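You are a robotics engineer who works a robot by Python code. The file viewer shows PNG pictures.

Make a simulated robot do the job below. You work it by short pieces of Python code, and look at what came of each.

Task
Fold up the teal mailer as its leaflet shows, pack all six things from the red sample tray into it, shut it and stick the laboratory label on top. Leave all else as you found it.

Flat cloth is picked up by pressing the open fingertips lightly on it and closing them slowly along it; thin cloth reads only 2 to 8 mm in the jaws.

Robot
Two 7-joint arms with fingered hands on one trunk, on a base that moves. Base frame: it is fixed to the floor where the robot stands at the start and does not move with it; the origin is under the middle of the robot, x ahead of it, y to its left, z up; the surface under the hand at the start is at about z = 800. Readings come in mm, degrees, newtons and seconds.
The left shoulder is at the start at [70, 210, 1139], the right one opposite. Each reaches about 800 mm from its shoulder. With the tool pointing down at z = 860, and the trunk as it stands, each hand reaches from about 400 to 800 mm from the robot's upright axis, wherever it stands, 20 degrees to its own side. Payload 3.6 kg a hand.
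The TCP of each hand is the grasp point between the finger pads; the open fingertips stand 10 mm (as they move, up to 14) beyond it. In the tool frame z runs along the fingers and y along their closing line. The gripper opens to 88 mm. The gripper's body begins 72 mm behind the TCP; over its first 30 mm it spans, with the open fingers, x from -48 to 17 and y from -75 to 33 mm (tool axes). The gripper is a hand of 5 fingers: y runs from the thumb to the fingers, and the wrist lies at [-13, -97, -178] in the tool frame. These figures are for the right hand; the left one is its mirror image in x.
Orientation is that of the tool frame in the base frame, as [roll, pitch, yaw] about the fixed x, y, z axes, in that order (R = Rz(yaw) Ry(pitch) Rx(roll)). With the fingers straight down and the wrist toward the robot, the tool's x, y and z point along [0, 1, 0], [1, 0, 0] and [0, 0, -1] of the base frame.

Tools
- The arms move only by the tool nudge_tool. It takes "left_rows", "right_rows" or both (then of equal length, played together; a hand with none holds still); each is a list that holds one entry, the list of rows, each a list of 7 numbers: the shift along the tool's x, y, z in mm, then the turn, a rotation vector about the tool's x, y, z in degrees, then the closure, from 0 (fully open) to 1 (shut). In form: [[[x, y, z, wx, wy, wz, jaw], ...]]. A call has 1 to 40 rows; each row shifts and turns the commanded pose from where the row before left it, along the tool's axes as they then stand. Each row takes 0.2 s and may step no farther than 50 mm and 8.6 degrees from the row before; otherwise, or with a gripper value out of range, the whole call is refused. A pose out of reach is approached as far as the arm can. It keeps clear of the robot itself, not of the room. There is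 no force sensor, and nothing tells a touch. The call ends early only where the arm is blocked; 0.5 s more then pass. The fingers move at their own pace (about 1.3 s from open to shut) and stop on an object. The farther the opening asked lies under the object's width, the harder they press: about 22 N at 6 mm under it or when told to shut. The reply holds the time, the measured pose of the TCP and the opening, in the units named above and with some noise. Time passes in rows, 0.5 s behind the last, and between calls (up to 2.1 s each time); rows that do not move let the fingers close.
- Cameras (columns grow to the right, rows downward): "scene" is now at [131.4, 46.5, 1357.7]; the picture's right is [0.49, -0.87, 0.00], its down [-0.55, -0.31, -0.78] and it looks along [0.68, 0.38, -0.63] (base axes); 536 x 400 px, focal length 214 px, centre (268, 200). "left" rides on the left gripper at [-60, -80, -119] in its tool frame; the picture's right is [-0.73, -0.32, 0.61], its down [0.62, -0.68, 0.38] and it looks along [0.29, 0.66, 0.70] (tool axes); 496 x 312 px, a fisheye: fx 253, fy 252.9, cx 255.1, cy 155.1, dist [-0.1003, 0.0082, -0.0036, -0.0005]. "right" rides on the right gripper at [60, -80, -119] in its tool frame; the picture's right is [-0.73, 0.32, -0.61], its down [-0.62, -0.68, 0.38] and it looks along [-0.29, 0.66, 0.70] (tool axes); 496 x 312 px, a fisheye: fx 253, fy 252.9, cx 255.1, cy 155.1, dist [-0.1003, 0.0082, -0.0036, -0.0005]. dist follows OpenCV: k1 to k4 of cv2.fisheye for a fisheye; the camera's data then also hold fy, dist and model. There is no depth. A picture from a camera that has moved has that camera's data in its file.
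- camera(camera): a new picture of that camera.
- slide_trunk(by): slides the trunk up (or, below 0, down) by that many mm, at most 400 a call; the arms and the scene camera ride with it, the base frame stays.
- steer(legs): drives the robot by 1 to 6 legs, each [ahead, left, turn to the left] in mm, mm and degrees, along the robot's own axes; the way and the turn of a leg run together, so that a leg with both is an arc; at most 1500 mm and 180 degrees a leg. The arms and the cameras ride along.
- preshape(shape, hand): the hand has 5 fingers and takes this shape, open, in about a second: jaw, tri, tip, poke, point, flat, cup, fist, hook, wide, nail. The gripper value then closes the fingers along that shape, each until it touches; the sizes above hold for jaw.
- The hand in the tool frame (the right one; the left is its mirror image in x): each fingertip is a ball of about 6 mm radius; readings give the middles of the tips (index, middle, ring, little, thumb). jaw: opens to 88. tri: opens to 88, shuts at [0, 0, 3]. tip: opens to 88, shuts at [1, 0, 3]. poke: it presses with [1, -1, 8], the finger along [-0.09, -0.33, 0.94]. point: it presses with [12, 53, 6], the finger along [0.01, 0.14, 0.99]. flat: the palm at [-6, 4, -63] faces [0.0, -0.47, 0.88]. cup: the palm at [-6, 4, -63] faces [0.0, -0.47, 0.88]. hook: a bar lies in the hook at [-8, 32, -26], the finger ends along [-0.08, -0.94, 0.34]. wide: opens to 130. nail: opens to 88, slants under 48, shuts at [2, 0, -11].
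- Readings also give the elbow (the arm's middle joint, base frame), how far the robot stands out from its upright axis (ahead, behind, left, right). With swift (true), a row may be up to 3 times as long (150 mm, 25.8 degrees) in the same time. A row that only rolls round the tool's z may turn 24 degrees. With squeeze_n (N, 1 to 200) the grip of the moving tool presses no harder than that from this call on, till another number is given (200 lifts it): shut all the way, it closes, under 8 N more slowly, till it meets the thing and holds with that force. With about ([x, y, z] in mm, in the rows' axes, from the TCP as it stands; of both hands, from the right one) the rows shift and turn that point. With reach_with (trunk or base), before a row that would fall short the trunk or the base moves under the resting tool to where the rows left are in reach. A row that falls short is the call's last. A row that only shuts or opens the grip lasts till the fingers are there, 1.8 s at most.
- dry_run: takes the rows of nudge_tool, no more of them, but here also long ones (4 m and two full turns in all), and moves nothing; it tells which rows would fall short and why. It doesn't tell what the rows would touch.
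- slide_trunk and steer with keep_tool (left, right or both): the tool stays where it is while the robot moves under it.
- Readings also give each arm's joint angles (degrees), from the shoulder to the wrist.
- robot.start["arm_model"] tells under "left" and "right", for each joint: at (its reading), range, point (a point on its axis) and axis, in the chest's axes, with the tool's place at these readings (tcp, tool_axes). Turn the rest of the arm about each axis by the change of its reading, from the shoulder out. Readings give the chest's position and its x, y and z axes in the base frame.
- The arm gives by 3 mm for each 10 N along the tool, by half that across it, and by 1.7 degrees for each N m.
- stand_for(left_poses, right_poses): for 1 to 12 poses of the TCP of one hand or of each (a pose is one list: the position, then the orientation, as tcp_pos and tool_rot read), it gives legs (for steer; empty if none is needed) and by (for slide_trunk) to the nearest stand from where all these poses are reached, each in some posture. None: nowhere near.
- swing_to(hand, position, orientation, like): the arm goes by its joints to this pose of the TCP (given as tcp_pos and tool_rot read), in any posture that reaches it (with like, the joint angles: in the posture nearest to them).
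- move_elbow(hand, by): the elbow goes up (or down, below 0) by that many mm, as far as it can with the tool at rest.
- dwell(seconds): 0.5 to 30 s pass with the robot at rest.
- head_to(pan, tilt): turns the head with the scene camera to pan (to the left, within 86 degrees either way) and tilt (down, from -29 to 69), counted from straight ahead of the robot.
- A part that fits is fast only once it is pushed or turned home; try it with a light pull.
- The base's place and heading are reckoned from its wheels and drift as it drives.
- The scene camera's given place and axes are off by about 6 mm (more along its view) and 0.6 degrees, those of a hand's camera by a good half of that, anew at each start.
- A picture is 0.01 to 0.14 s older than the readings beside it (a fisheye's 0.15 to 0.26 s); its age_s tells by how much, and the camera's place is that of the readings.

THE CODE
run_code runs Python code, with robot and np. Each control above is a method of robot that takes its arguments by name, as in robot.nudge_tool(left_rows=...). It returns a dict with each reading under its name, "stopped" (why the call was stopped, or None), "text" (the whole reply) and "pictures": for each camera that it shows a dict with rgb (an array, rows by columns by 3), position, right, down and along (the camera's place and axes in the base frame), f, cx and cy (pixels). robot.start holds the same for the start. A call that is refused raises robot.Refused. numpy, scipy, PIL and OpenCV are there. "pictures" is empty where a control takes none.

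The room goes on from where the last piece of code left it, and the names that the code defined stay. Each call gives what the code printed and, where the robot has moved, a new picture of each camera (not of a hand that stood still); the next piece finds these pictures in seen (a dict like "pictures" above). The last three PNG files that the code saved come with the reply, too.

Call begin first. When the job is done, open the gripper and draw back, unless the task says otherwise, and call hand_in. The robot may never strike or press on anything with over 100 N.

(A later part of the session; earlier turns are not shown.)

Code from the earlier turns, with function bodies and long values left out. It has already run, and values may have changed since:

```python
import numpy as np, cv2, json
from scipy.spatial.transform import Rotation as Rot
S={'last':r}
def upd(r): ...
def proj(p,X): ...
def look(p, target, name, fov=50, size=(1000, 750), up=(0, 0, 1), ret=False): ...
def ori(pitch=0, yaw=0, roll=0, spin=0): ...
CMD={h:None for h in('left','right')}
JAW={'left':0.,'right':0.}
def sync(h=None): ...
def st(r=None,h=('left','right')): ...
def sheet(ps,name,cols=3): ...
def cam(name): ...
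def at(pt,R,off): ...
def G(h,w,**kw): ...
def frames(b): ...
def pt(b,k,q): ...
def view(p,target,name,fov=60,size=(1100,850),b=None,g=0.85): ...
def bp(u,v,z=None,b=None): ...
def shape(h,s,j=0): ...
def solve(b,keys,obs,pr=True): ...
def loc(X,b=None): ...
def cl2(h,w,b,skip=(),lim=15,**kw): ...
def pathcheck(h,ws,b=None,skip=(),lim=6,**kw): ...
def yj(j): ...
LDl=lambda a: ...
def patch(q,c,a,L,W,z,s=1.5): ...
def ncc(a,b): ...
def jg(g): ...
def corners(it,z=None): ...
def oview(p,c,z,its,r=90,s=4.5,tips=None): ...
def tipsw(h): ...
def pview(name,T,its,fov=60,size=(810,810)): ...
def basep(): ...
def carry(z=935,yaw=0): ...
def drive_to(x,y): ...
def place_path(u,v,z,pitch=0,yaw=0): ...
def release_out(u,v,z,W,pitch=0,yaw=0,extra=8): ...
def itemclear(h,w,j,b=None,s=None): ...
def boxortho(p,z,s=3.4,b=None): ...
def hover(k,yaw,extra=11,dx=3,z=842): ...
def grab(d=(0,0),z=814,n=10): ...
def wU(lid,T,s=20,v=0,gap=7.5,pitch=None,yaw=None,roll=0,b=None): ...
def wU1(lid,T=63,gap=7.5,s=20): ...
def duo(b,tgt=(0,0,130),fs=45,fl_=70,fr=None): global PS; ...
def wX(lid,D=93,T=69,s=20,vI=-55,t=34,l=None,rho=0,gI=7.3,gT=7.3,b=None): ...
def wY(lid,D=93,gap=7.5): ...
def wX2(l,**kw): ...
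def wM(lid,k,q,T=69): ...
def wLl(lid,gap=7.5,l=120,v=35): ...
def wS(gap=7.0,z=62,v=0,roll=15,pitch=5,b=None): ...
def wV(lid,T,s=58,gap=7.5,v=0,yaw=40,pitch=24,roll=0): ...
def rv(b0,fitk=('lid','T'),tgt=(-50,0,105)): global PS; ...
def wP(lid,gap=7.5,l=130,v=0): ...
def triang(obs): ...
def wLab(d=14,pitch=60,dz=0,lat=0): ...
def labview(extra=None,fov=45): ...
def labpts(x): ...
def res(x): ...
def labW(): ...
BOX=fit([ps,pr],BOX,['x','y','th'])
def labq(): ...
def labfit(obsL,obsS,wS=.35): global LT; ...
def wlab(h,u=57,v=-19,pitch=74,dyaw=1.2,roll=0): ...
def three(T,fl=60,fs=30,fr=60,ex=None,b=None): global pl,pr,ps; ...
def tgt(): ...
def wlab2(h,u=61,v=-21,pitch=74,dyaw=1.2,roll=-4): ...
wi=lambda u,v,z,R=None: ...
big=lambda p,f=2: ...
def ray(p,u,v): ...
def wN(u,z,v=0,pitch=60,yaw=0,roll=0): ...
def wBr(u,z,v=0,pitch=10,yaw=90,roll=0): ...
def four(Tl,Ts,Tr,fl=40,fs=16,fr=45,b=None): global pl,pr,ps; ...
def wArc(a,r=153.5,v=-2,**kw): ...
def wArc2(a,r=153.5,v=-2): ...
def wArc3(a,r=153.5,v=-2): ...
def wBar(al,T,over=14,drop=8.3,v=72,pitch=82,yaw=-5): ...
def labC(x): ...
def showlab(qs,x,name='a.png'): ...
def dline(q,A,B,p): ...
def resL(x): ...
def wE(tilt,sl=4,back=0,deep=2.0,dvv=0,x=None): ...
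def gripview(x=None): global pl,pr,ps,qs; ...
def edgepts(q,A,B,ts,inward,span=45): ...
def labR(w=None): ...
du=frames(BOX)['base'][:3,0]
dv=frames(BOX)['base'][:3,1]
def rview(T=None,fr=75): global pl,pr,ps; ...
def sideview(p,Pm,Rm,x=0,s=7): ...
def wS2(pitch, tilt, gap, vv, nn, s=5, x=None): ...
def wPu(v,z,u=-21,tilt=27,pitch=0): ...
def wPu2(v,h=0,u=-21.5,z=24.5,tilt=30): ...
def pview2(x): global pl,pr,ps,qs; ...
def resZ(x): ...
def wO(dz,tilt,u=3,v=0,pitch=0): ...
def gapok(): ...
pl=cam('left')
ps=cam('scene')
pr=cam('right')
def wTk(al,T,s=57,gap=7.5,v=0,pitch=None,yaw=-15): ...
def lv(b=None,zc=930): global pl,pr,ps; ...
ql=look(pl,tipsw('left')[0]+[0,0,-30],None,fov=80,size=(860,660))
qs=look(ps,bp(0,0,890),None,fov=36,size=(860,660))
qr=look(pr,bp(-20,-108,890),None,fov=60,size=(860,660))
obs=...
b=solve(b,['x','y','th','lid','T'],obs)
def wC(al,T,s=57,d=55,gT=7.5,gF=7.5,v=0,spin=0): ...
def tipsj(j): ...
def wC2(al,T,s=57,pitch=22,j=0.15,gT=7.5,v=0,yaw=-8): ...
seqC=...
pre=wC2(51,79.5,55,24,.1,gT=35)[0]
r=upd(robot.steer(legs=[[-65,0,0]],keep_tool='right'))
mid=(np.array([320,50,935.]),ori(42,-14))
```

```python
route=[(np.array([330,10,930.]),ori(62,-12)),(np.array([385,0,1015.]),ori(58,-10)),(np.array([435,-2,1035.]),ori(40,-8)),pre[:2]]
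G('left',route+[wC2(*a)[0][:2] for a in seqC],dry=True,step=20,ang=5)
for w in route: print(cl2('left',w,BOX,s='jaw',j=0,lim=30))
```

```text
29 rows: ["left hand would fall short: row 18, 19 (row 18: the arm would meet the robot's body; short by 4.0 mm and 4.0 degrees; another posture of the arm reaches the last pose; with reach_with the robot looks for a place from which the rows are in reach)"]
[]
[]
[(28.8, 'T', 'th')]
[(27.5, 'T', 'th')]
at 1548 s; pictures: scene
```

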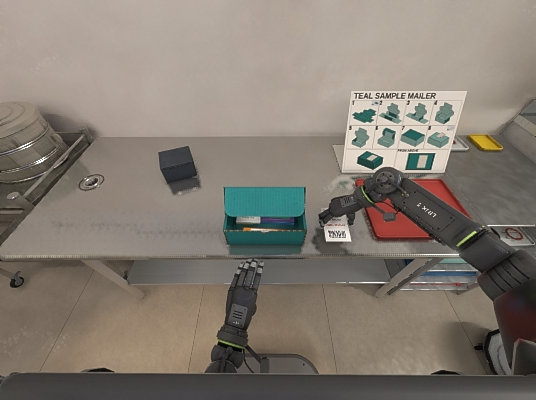

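```python
from scipy.optimize import brentq
def wC3(al,T,s,pitch,gF=7.4,yaw=-4,gT=7.5):
    g=lambda j: (-wC2(al,T,s,pitch,j,yaw=yaw,gT=gT)[2][:,2]).min()-gF
    j=brentq(g,-1,1); return wC2(al,T,s,pitch,j,yaw=yaw,gT=gT)
seq2=[wC2(51,79.5,55,36,.1,yaw=-6),wC2(46,85,55,28,.1,yaw=-6),wC2(41,91,55,19,.12,yaw=-5),wC3(37,96,55,12),wC3(34,102,55,15),wC3(31.5,106,55,18),wC3(28,106,55,22),wC3(24,104,55,26)]
for w,bb,f in seq2: print(92-bb['lid'],bb['T'],w[0].round(0),'j %.2f'%w[2],f[:,0].round(0),(-f[:,2]).round(1),cl2('left',w,bb,s='jaw',j=w[2],lim=8))
pre=wC2(51,79.5,55,40,.1,gT=30,yaw=-8)[0]
route=[(np.array([330,10,930.]),ori(62,-12),0.1),(np.array([385,0,1015.]),ori(58,-10),0.1),pre]
pathcheck('left',route,s='jaw',j=0.1,lim=25)
G('left',route+[w for w,_,_ in seq2],dry=True,step=20,ang=5)
```

```text
51 79.5 [ 456.   -0. 1008.] j 0.10 [161. 160.] [36.7 37.8] [(-0.4, 'T', 'th')]
46 85 [454.  -0. 985.] j 0.10 [136. 135.] [31.8 32.7] [(-0.2, 'T', 'th')]
41 91 [454.   0. 961.] j 0.12 [111. 110.] [20.8 21.4] [(-0.1, 'T', 'th')]
37 96 [453.   1. 941.] j 0.17 [95. 94.] [7.4 7.7] [(0.0, 'T', 'th'), (0.2, 'lid', 'f0'), (0.7, 'lid', 'f1'), (3.3, 'lid', 'f2')]
34 102 [455.   1. 932.] j 0.17 [89. 88.] [7.4 7.7] [(0.0, 'T', 'th'), (0.1, 'lid', 'f0'), (0.7, 'lid', 'f1'), (3.2, 'lid', 'f2')]
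31.5 106 [456.   1. 926.] j 0.19 [87. 86.] [7.4 7.7] [(0.0, 'T', 'th'), (0.1, 'lid', 'f0'), (0.7, 'lid', 'f1'), (3.1, 'lid', 'f2')]
28 106 [453.   1. 919.] j 0.19 [88. 87.] [7.4 7.6] [(0.0, 'T', 'th'), (0.2, 'lid', 'f0'), (0.6, 'lid', 'f1'), (3.0, 'lid', 'f2')]
24 104 [450.   1. 912.] j 0.19 [89. 88.] [7.4 7.5] [(0.0, 'T', 'th'), (0.2, 'lid', 'f0'), (0.5, 'lid', 'f1'), (2.9, 'lid', 'f2'), (5.9, 'F', 'th')]
left path 18 steps; worst [((22.1, 'T', 'th'), 15), ((22.1, 'T', 'th'), 16), ((22.1, 'T', 'th'), 17), ((23.8, 'T', 'th'), 14)]
27 rows: ["left hand would fall short: row 21, 22, 23 (row 21: the arm would meet the robot's body; short by 12.0 mm and 5.0 degrees; another posture of the arm reaches the last pose; with reach_with the robot looks for a place from which the rows are in reach)"]
at 1548 s; pictures: scene
```

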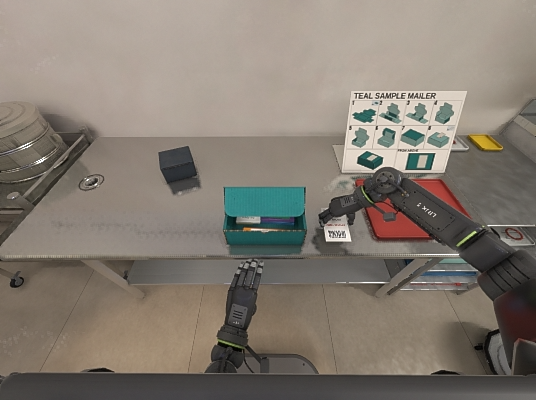

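```python
r=upd(robot.slide_trunk(by=80,keep_tool='right')); sync('left'); st(r,['left','right']); gapok(); print(r['chest position'])
route=[(np.array([330,10,970.]),ori(62,-12),0.1),(np.array([385,0,1015.]),ori(58,-10),0.1),pre]
G('left',route+[w for w,_,_ in seq2],dry=True,step=20,ang=5)
```

```text
left [278.8, 23.0, 944.7] [121.6, 0.0, 76.0] gap 86.0 err [0. 0. 0.] [0. 0. 0.] q [-22.6, 29.6, -53.7, 121.4, -104.7, -46.3, 102.4] elb [-62.0, 331.6, 1013.0]
right [459.5, -213.1, 843.2] [179.9, -0.1, 179.3] gap 66.2 err [-0.2  1.9  0.3] [ 0.1  0.1 -0. ] q [40.6, 41.0, -55.3, 72.6, -86.2, 65.7, 102.6] elb [202.5, -401.7, 1098.2]
gap 66.2 idx-thumb 84.3 mid 36.7
[-40.1, -10.3, 1275.2]
23 rows: ['every row is in reach']
at 1550 s; pictures: scene, left
```

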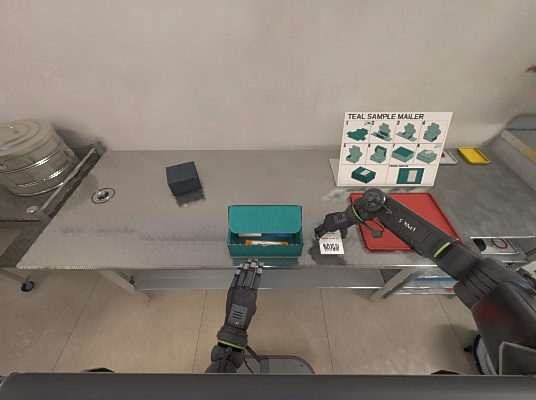

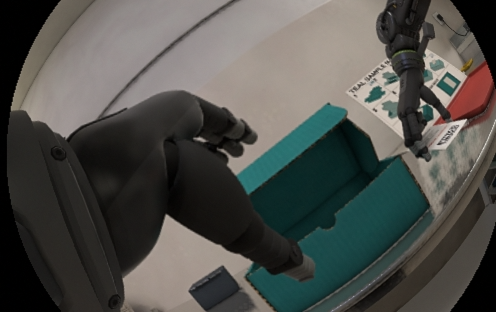

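```python
G('left',route,step=20,ang=5)
G('left',[wC2(51,79.5,55,37,.1,gT=12,yaw=-6)[0]],step=8)
def lv(b=None,zc=900,fl=80):
    global pl,ps,pr,ql,qs,qr
    pl=cam('left'); ps=cam('scene'); pr=cam('right')
    ql=look(pl,bp(-60,0,zc),None,fov=fl,size=(860,660)); qs=look(ps,bp(0,0,zc),None,fov=30,size=(860,660)); qr=look(pr,bp(-20,-108,zc),None,fov=60,size=(860,660))
    sheet([view(pl,bp(-60,0,zc),None,fov=fl,size=(860,660),b=b,g=.7),view(ps,bp(0,0,zc),None,fov=30,size=(860,660),b=b),view(pr,bp(-20,-108,zc),None,fov=60,size=(860,660),b=b,g=.7),view(pr,bp(-70,-100,zc),None,fov=35,size=(860,660),g=.7)],'a.png',2); gapok(); t=tipsw('left'); print('L idx',loc(t[0]).round(1),'thumb',loc(t[4]).round(1))
lv(BOX,915)
```

```text
left [446.4, -1.8, 1031.2] [140.0, 0.1, 83.5] gap 79.8 err [ 3.4 -0.5  0.7] [-0.1  0.  -0. ] q [9.3, 11.8, -46.2, 124.5, -36.7, -64.0, 45.3] elb [98.1, 242.6, 978.0]
left [455.9, -1.4, 1013.4] [142.8, 0.2, 85.6] gap 79.8 err [ 2.7 -1.4  0.5] [-0.2 -0.2  0.1] q [9.6, 10.1, -45.2, 120.9, -36.2, -64.9, 45.8] elb [99.9, 234.6, 977.5]
gap 66.2 idx-thumb 84.3 mid 36.7
L idx [  6.2 -14.  236.8] thumb [-66.5  -1.8 182.1]
at 1554 s; pictures: scene, left, a.png
```

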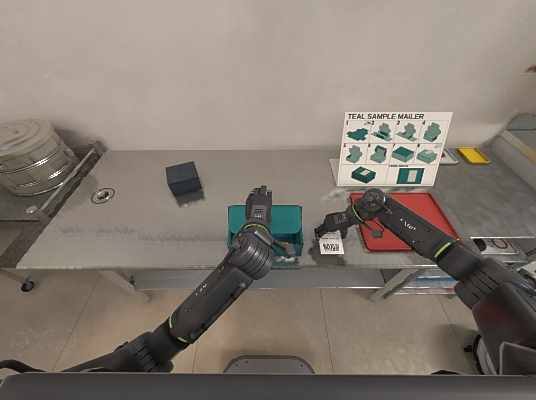

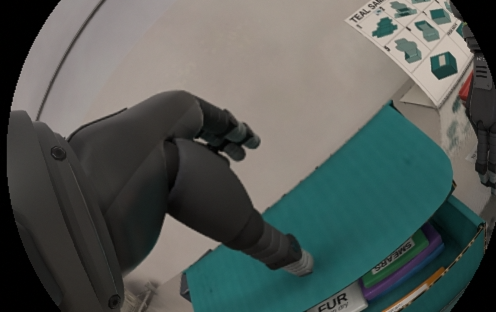

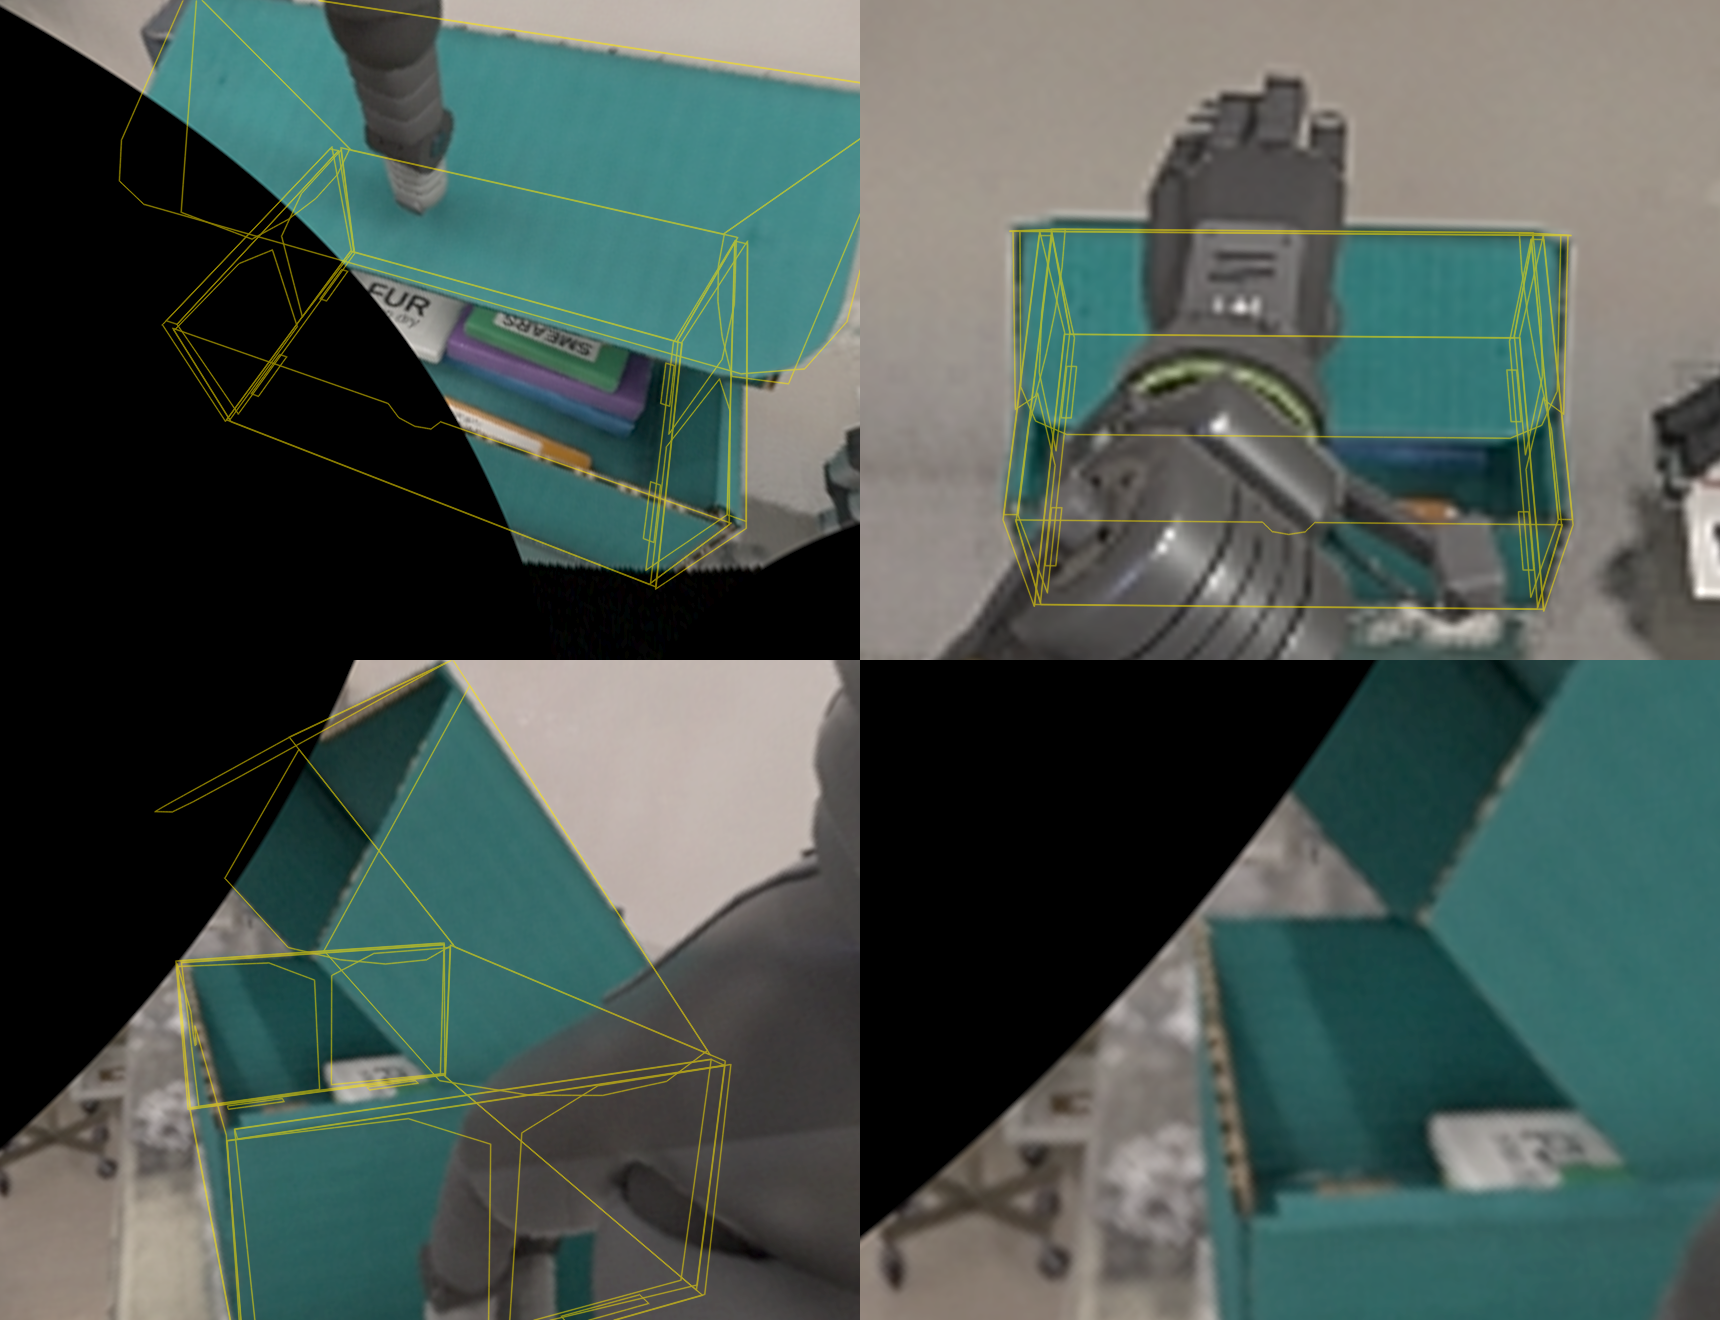

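```python
G('left',[w for w,_,_ in seq2[:5]],step=5,ang=2.5)
lv(seq2[4][1],900)
```

```text
left [455.6, 0.0, 932.9] [165.1, 0.0, 87.5] gap 73.7 err [ 0.2 -0.9  0.8] [ 0.   0.1 -0. ] q [13.0, 5.9, -41.4, 110.2, -19.9, -75.7, 40.2] elb [118.3, 213.6, 980.5]
gap 66.2 idx-thumb 84.3 mid 36.7
L idx [ 10.8 -11.8 140.2] thumb [-73.7  -0.3 118.3]
at 1558 s; pictures: scene, left, a.png
```

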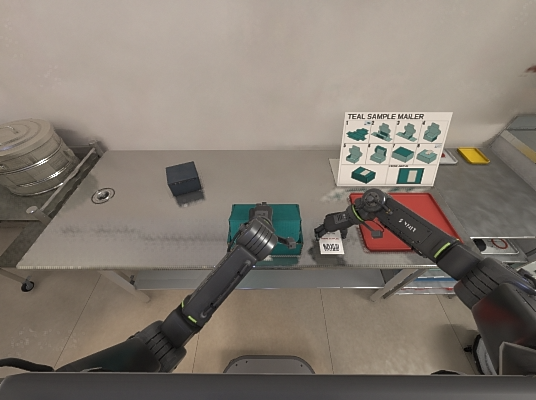

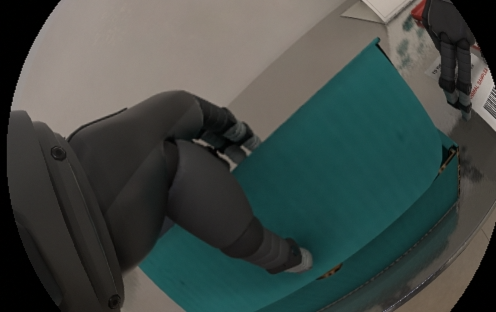

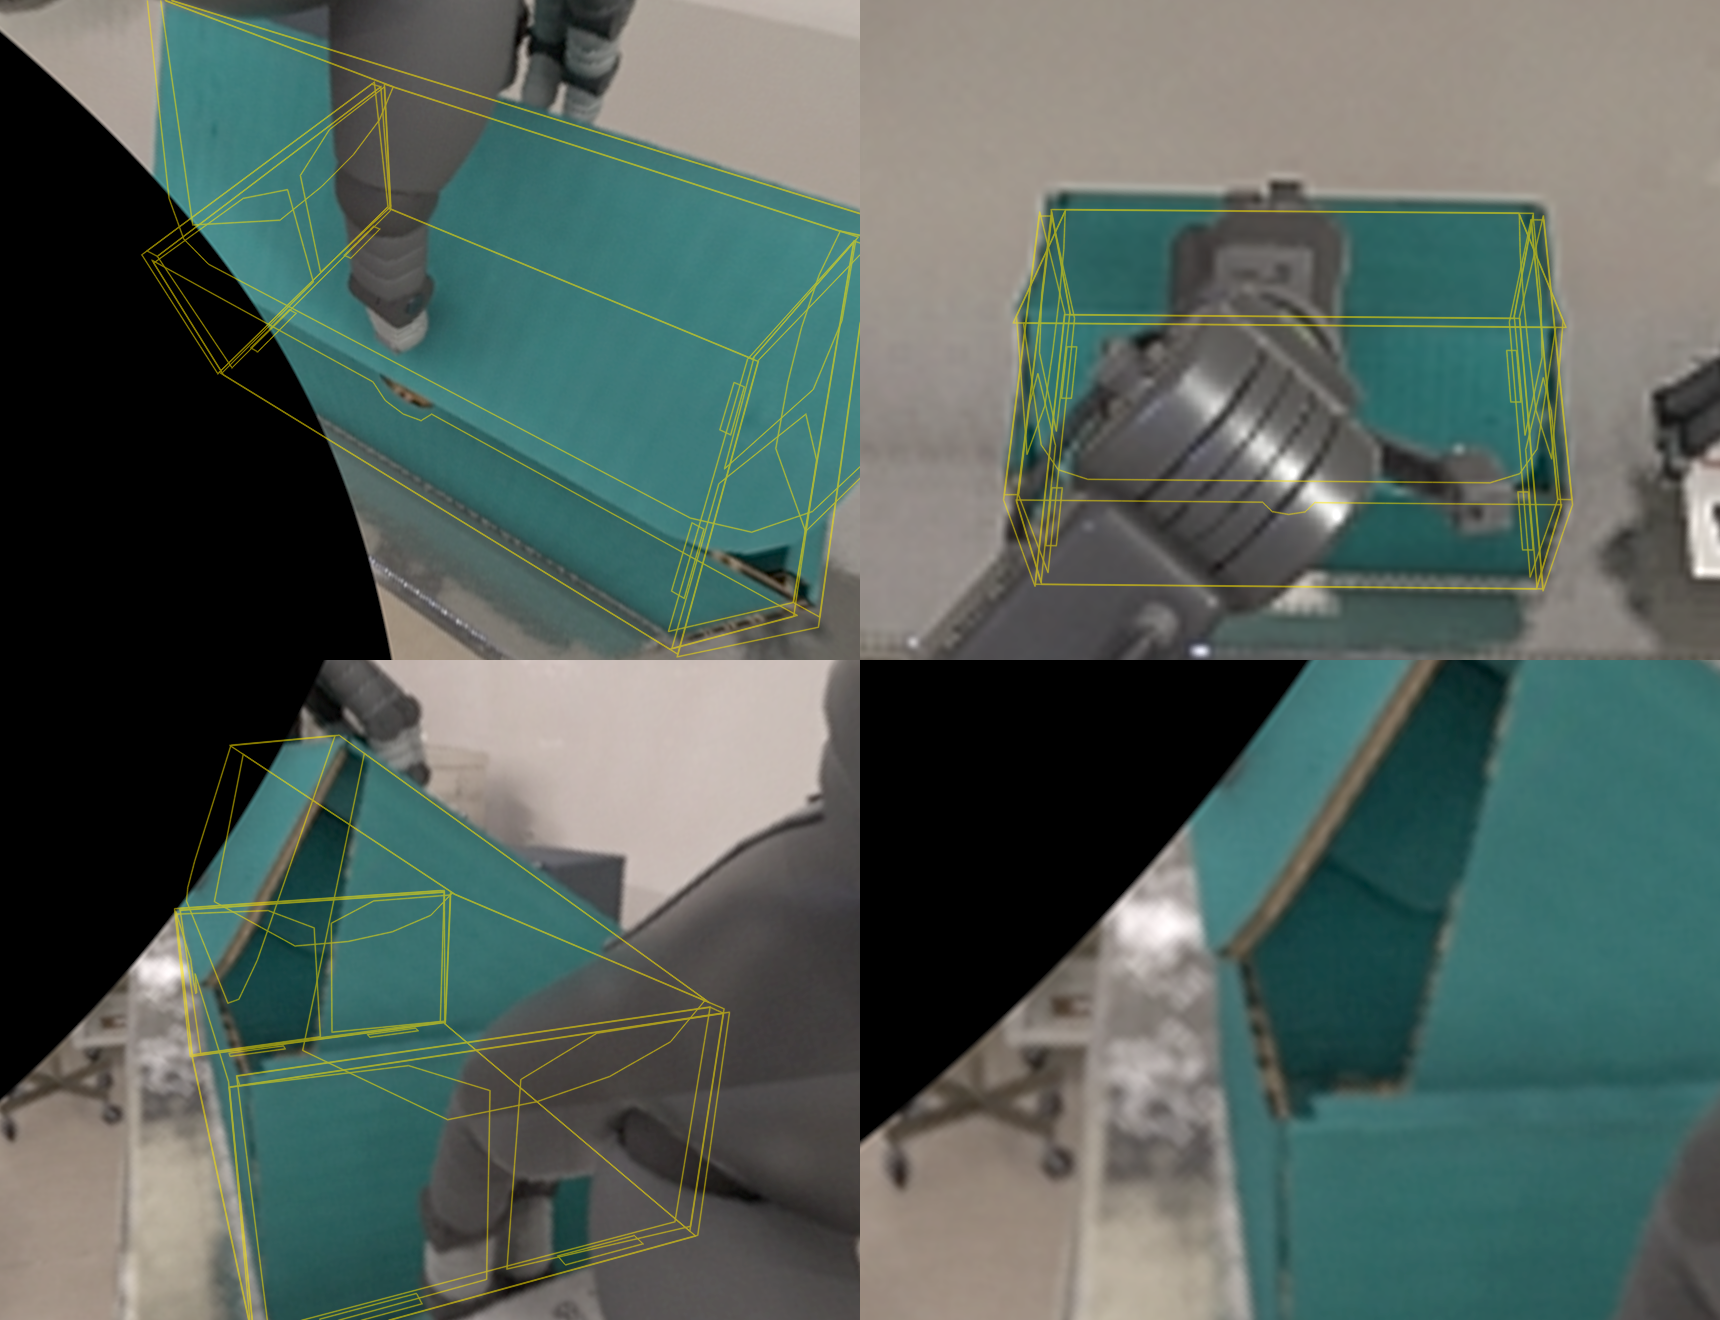

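```python
b=dict(BOX,lid=60,T=92,x=BOX['x']+6)
obs=[(qr,'lid',(148.5,-108),(349,85)),(qr,'T',(78,-84),(207,324)),(qr,'F',(84,115),(243,414)),(qr,'T',(60,-102),(232,285)),
(ql,'F',(84,115),(795,600)),(ql,'F',(72.5,0),(415,403)),(qs,'ML',(0,0,0),(0,0))][:6]
print([(k,q,proj(p,pt(b,k,q)).round(0)) for p,k,q,uv in obs])
b=solve(b,['x','lid','T'],obs[:3]+obs[4:])
t=tipsw('left'); F=frames(b)
print('tip',loc(pt(b,'T',(78,0,0)),b)); print('thumb in T',(t[4]-F['T'][:3,3])@F['T'][:3,:3]); print('fingers in lid',(t[:3]-F['lid'][:3,3])@F['lid'][:3,:3]); print(S['last']['left_fingertips'])
sheet([view(pl,bp(-60,0,900),None,fov=80,size=(860,660),b=b,g=.7),view(ps,bp(0,0,900),None,fov=30,size=(860,660),b=b),view(pr,bp(-20,-108,900),None,fov=60,size=(860,660),b=b,g=.7)],'a.png',2)
```

```text
[('lid', (148.5, -108), array([352.,  94.])), ('T', (78, -84), array([203., 344.])), ('F', (84, 115), array([252., 416.])), ('T', (60, -102), array([240., 304.])), ('F', (84, 115), array([802., 592.])), ('F', (72.5, 0), array([413., 400.]))]
{'x': 490.6, 'lid': 58.4, 'T': 93.7} res [ 3.9 -6.4 -3.3  8.3  1.4  3.3  6.  -1.1 -5.2  1.5]
tip [-83.2   0.   98. ]
thumb in T [57.8 -0.2 -5.3]
fingers in lid [[ 91.9 -11.7  -7. ]
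 [ 91.    2.6  -7.4]
 [ 92.3  16.5  -9.6]]
[[-5.2, 43.0, 2.9], [9.1, 43.0, 3.1], [23.0, 42.8, 0.4], [34.0, 41.8, -12.8], [0.4, -44.8, 2.2]]
at 1558 s; pictures: a.png
```

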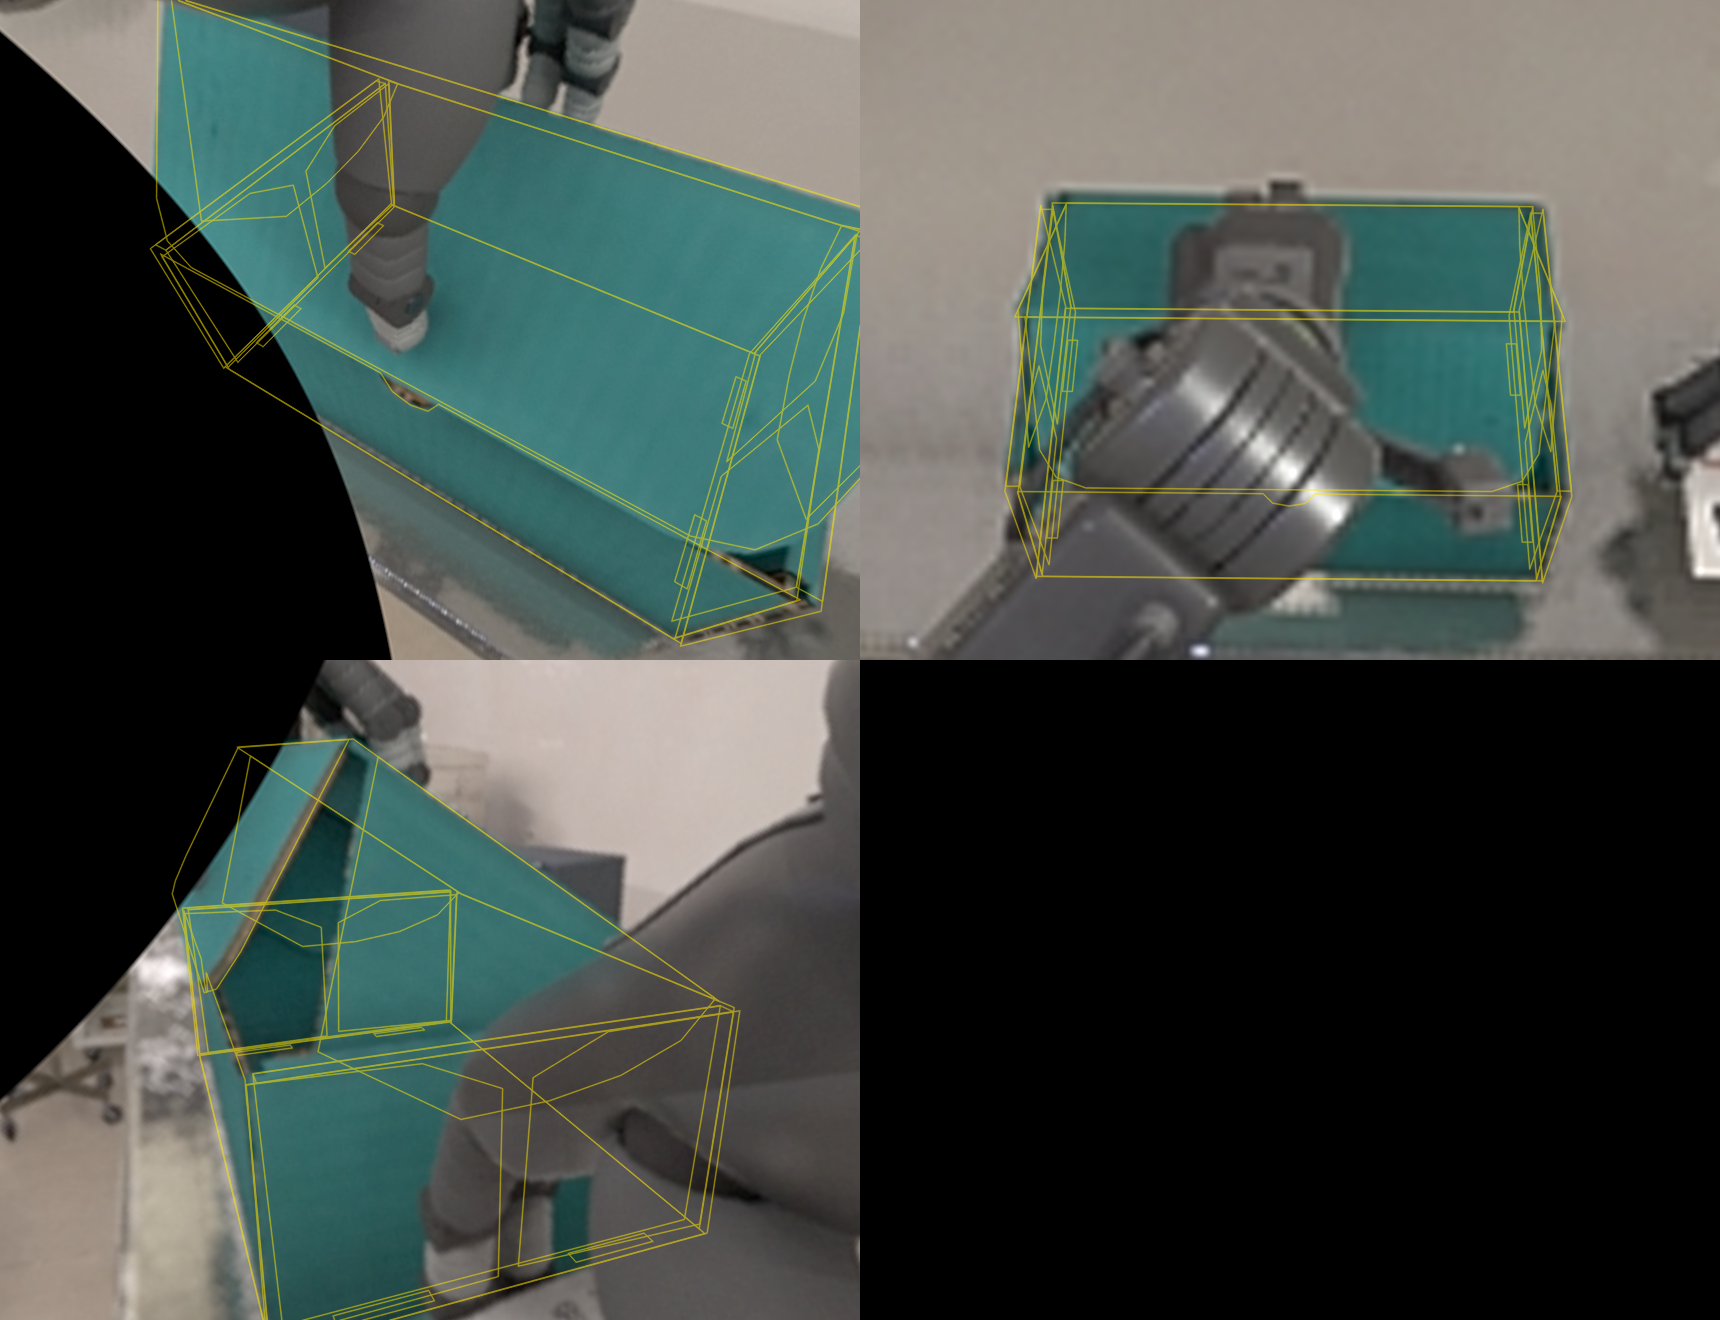

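```python
BOX.update(x=b['x'],lid=b['lid'],T=b['T'])
Pc,Rc=CMD['left']; jc=JAW['left']; tn=Pc+tipsj(jc)@Rc.T
Th0=tn[2]; Fi0=(tn[0]*9+tn[1]*5)/14
def cts(al,T,s=57,l=91.5):
    bb=dict(BOX,lid=92-al,T=T); return pt(bb,'T',(s,0,-6.5)),pt(bb,'lid',(l,0,-7.2)),bb
c0=cts(92-BOX['lid'],BOX['T'])
def wC4(al,T,s=57,l=91.5,dT=(0,0,0)):
    c=cts(al,T,s,l); Th=Th0+c[0]-c0[0]+np.array(dT); Fi=Fi0+c[1]-c0[1]
    y=Fi-Th; D=np.linalg.norm(y); j=1-(D/2-6)/43.5; y/=D
    y0=(Fi0-Th0)/np.linalg.norm(Fi0-Th0); ax=np.cross(y0,y); R=Rot.from_rotvec(ax/max(np.linalg.norm(ax),1e-9)*np.arcsin(np.linalg.norm(ax))).as_matrix()@Rc
    return (Th-R@tipsj(j)[2],R,j),c[2]
ws=[wC4(33.8,97,56,92.5),wC4(33.8,101,55,93.5),wC4(33.6,105,54.5,94)]
for w,bb in ws: print(w[0],round(w[2],3),np.degrees(np.arcsin(w[1][2,1])).round(1),loc(pt(bb,'T',(78,0,0))))
G('left',[w for w,_ in ws],step=2,ang=1); upd(robot.dwell(seconds=0.5)); print(S['last']['left_fingertips'])
lv(ws[-1][1],900)
```

```text
[456.7   0.9 932.2] 0.211 16.6 [-79.2   0.   96.4]
[458.    0.9 931.9] 0.256 18.7 [-74.2   0.   94.2]
[459.4   1.  931. ] 0.293 21.1 [-69.2   0.   91.7]
left [459.3, 0.1, 932.1] [158.9, -0.2, 87.0] gap 60.5 err [-0.1 -0.9  1.1] [-0.  -0.   0.1] q [10.9, 7.5, -42.7, 110.1, -25.5, -69.0, 43.5] elb [106.0, 219.8, 980.1]
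[[-4.7, 35.3, 3.4], [8.4, 35.1, 2.6], [22.8, 33.9, 0.0], [34.2, 32.0, -10.1], [0.3, -38.9, 2.1]]
gap 66.2 idx-thumb 84.3 mid 36.7
L idx [  2.1 -10.9 140.4] thumb [-67.1  -0.6 115.2]
at 1561 s; pictures: scene, left, a.png
```

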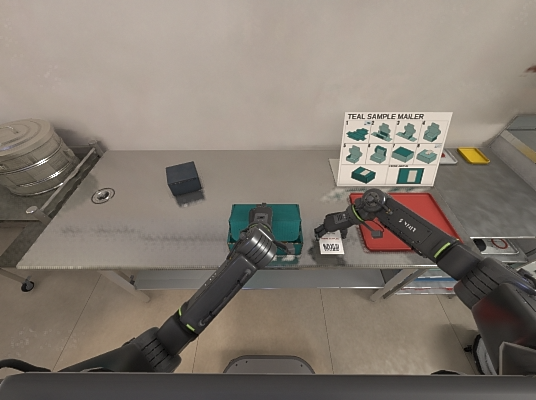

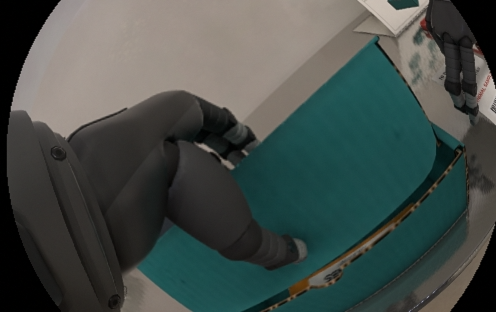

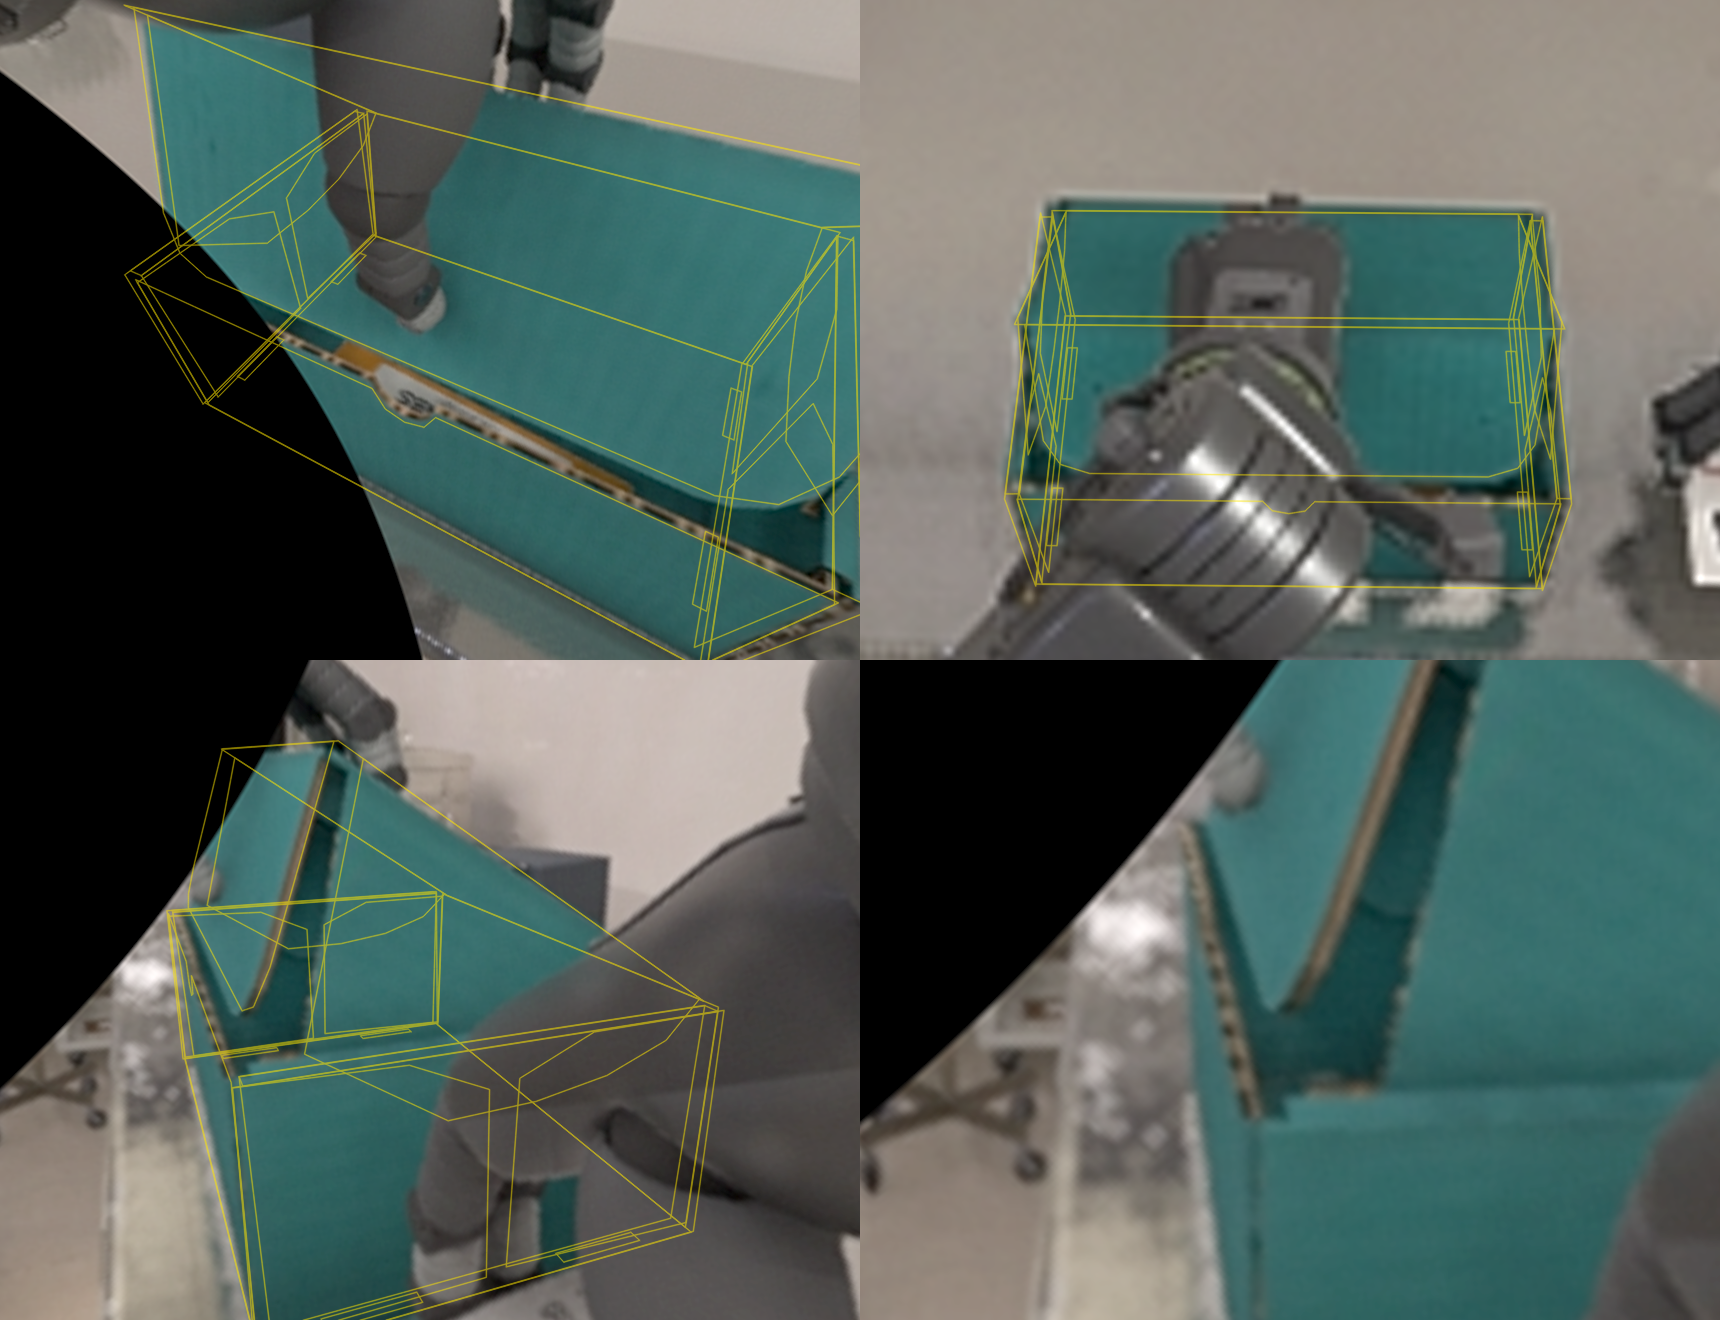

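```python
ws=[wC4(31,105,54.5,94),wC4(28,104.5,54.5,94),wC4(25.5,104,54.5,94)]
for w,bb in ws: print(w[0],round(w[2],3),np.degrees(np.arcsin(w[1][2,1])).round(1),loc(pt(bb,'T',(78,0,0))),cl2('left',w,bb,s='jaw',j=w[2],lim=8))
G('left',[(w[0],w[1],JAW['left']) for w,_ in ws],step=3,ang=1.5)
lv(ws[-1][1],890)
```

```text
[457.3   0.9 925.9] 0.292 23.8 [-69.4  -0.   85. ] [(-4.3, 'T', 'th'), (-1.5, 'lid', 'f0'), (-0.9, 'lid', 'f1'), (1.5, 'lid', 'f2')]
[455.1   0.9 919.9] 0.287 26.7 [-69.9  -0.   77.3] [(-4.3, 'T', 'th'), (-1.5, 'lid', 'f0'), (-0.9, 'lid', 'f1'), (1.5, 'lid', 'f2')]
[453.4   0.9 914.9] 0.282 29.0 [-70.2   0.   70.9] [(-4.2, 'T', 'th'), (-1.4, 'lid', 'f0'), (-0.9, 'lid', 'f1'), (1.5, 'lid', 'f2')]
left [453.4, 0.2, 915.6] [151.0, -0.5, 86.7] gap 59.6 err [ 0.  -0.7  0.7] [ 0.2  0.  -0. ] q [9.1, 12.1, -48.2, 108.3, -36.0, -61.3, 55.3] elb [97.8, 245.8, 980.7]
gap 66.2 idx-thumb 84.3 mid 36.7
L idx [ -5.3 -10.8 128.7] thumb [-69.6  -0.2  94.1]
at 1563 s; pictures: scene, left, a.png
```

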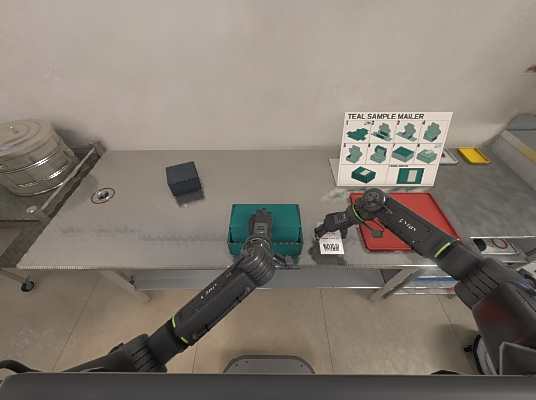

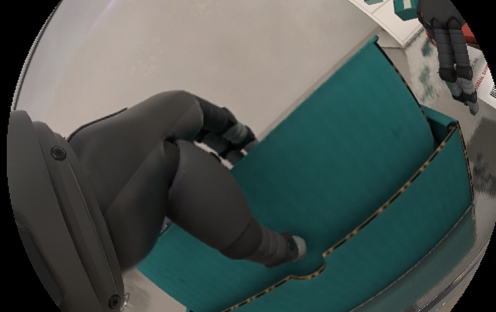

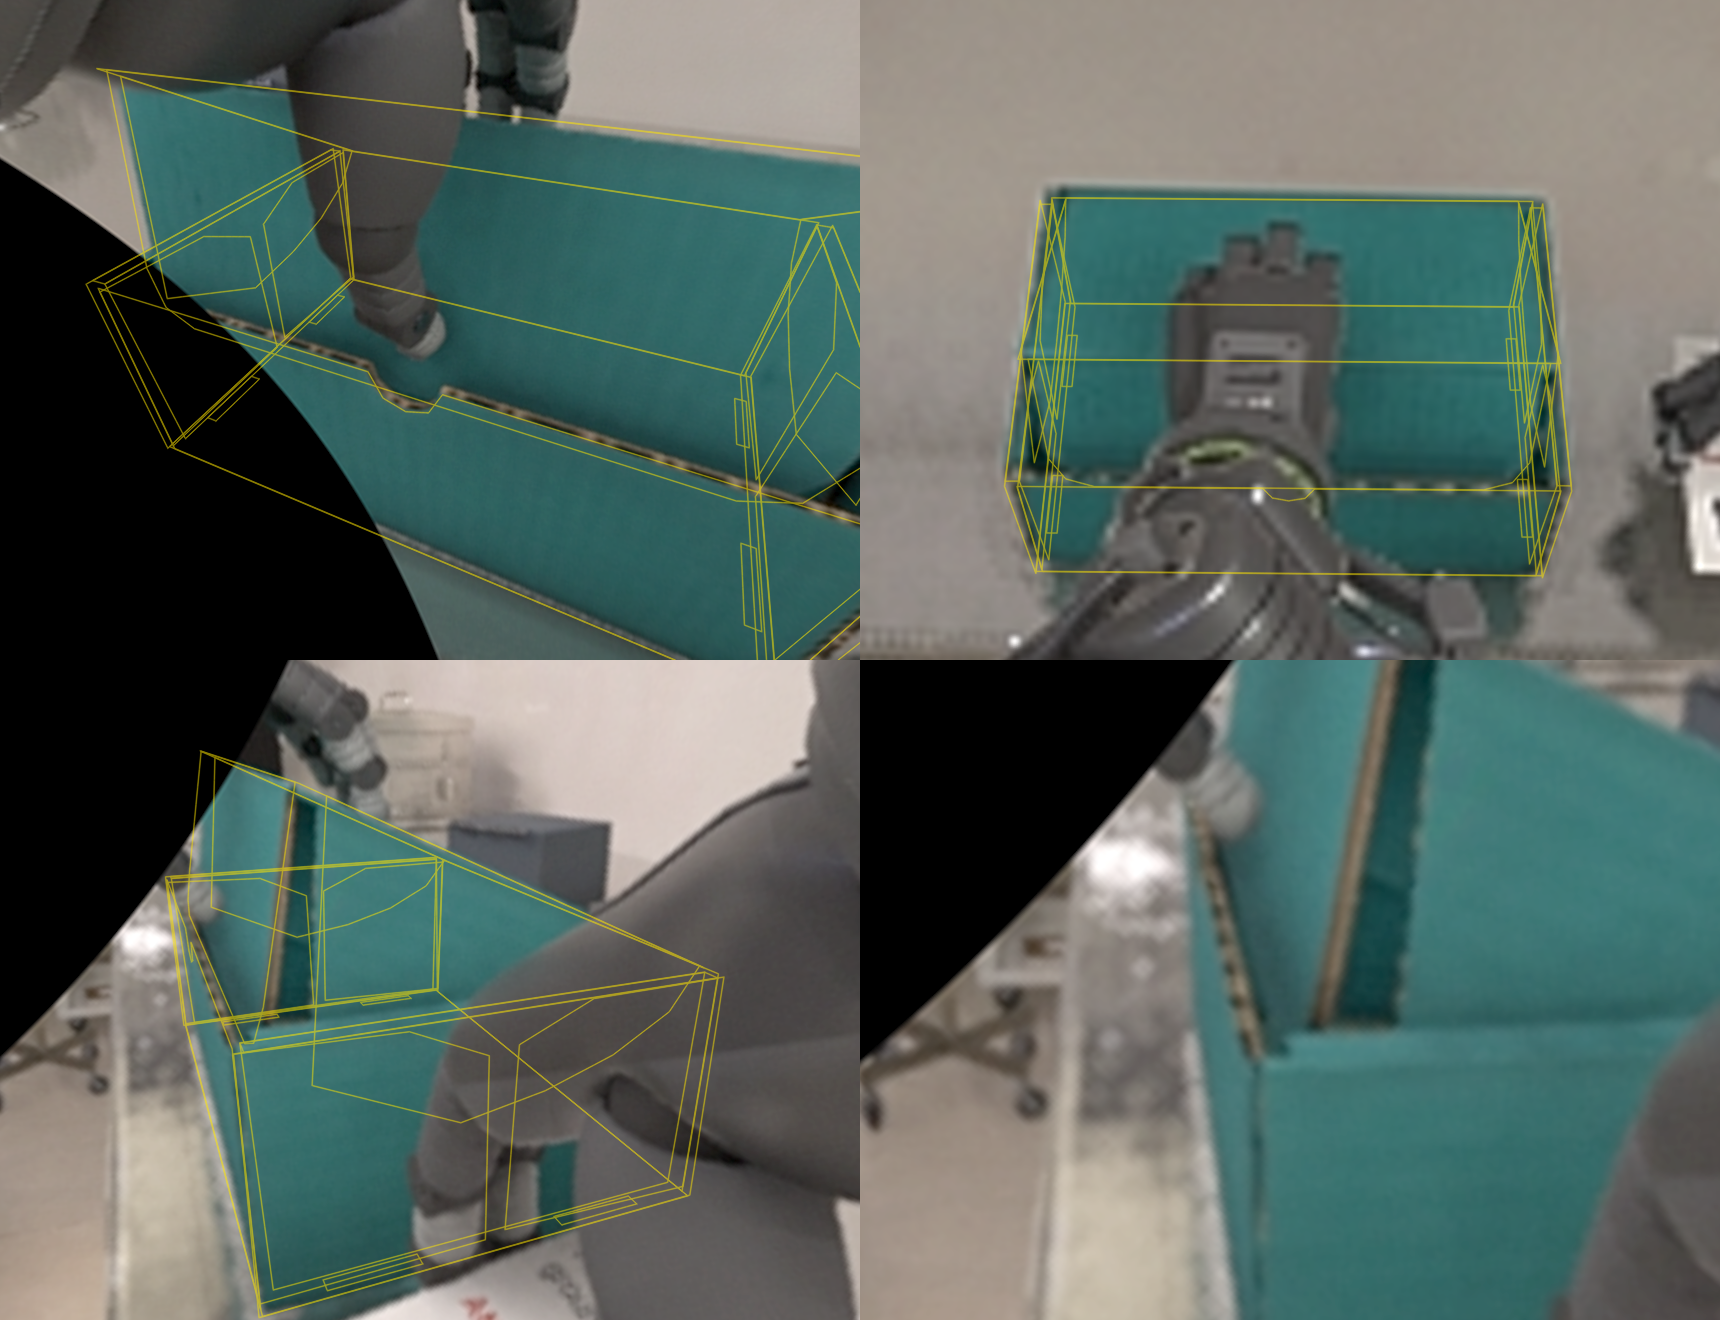

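```python
Pc,Rc=CMD['left']; tn=Pc+tipsj(JAW['left'])@Rc.T; Fi1=(tn[0]*9+tn[1]*5)/14
bb=dict(BOX,lid=92-25); Fl=frames(bb)['lid']; f1=(Fi1-Fl[:3,3])@Fl[:3,:3]; print(f1)
def wF(al,pitch,j,l=None,gap=None,v=None,yaw=-4):
    bb=dict(BOX,lid=92-al,T=float(np.interp(al,[0,24],[86,99]))); R=ori(pitch,BOX['th']+yaw); t=tipsj(j)
    P=pt(bb,'lid',(f1[0] if l is None else l,f1[1] if v is None else v,f1[2] if gap is None else -gap))
    return (P-R@((t[0]*9+t[1]*5)/14),R,j),bb
ws=[wF(25,27,.24),wF(25,24,.19),wF(24.5,20,.12),wF(23,17,.05),wF(20,16,0),wF(15,16,0),wF(10,16,0)]
for w,bb in ws: print(w[0],cl2('left',w,bb,s='jaw',j=w[2],lim=10))
G('left',[w for w,_ in ws],step=3,ang=1.5)
lv(ws[-1][1],890)
```

```text
[95.  -5.5 -6.4]
[450.8   0.4 915.1] [(-3.9, 'T', 'th'), (-0.9, 'lid', 'f0'), (-0.5, 'lid', 'f1'), (1.7, 'lid', 'f2'), (7.6, 'F', 'th')]
[448.    0.5 916.1] [(-0.9, 'lid', 'f0'), (-0.5, 'lid', 'f1'), (1.9, 'lid', 'f2'), (2.1, 'T', 'th'), (9.2, 'F', 'th')]
[443.9   0.7 917.1] [(-1.0, 'lid', 'f0'), (-0.5, 'lid', 'f1'), (2.0, 'lid', 'f2')]
[439.2   0.8 916.2] [(-1.0, 'lid', 'f0'), (-0.6, 'lid', 'f1'), (2.1, 'lid', 'f2')]
[434.8   0.8 911.9] [(-1.0, 'lid', 'f0'), (-0.6, 'lid', 'f1'), (2.1, 'lid', 'f2')]
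[431.8   0.8 904.2] [(-1.0, 'lid', 'f0'), (-0.7, 'lid', 'f1'), (2.1, 'lid', 'f2')]
[429.4   0.7 896.2] [(-1.0, 'lid', 'f0'), (-0.8, 'lid', 'f1'), (2.0, 'lid', 'f2')]
left [429.3, 0.6, 897.8] [163.9, 0.1, 87.4] gap 85.4 err [-0.1 -0.1  1.6] [-0.1 -0.1 -0.1] q [9.2, 10.1, -46.2, 110.0, -24.2, -71.2, 47.7] elb [100.0, 234.2, 976.3]
gap 66.2 idx-thumb 84.3 mid 36.7
L idx [-14.  -11.3 109.1] thumb [-108.9    0.3   81.8]
at 1567 s; pictures: scene, left, a.png
```

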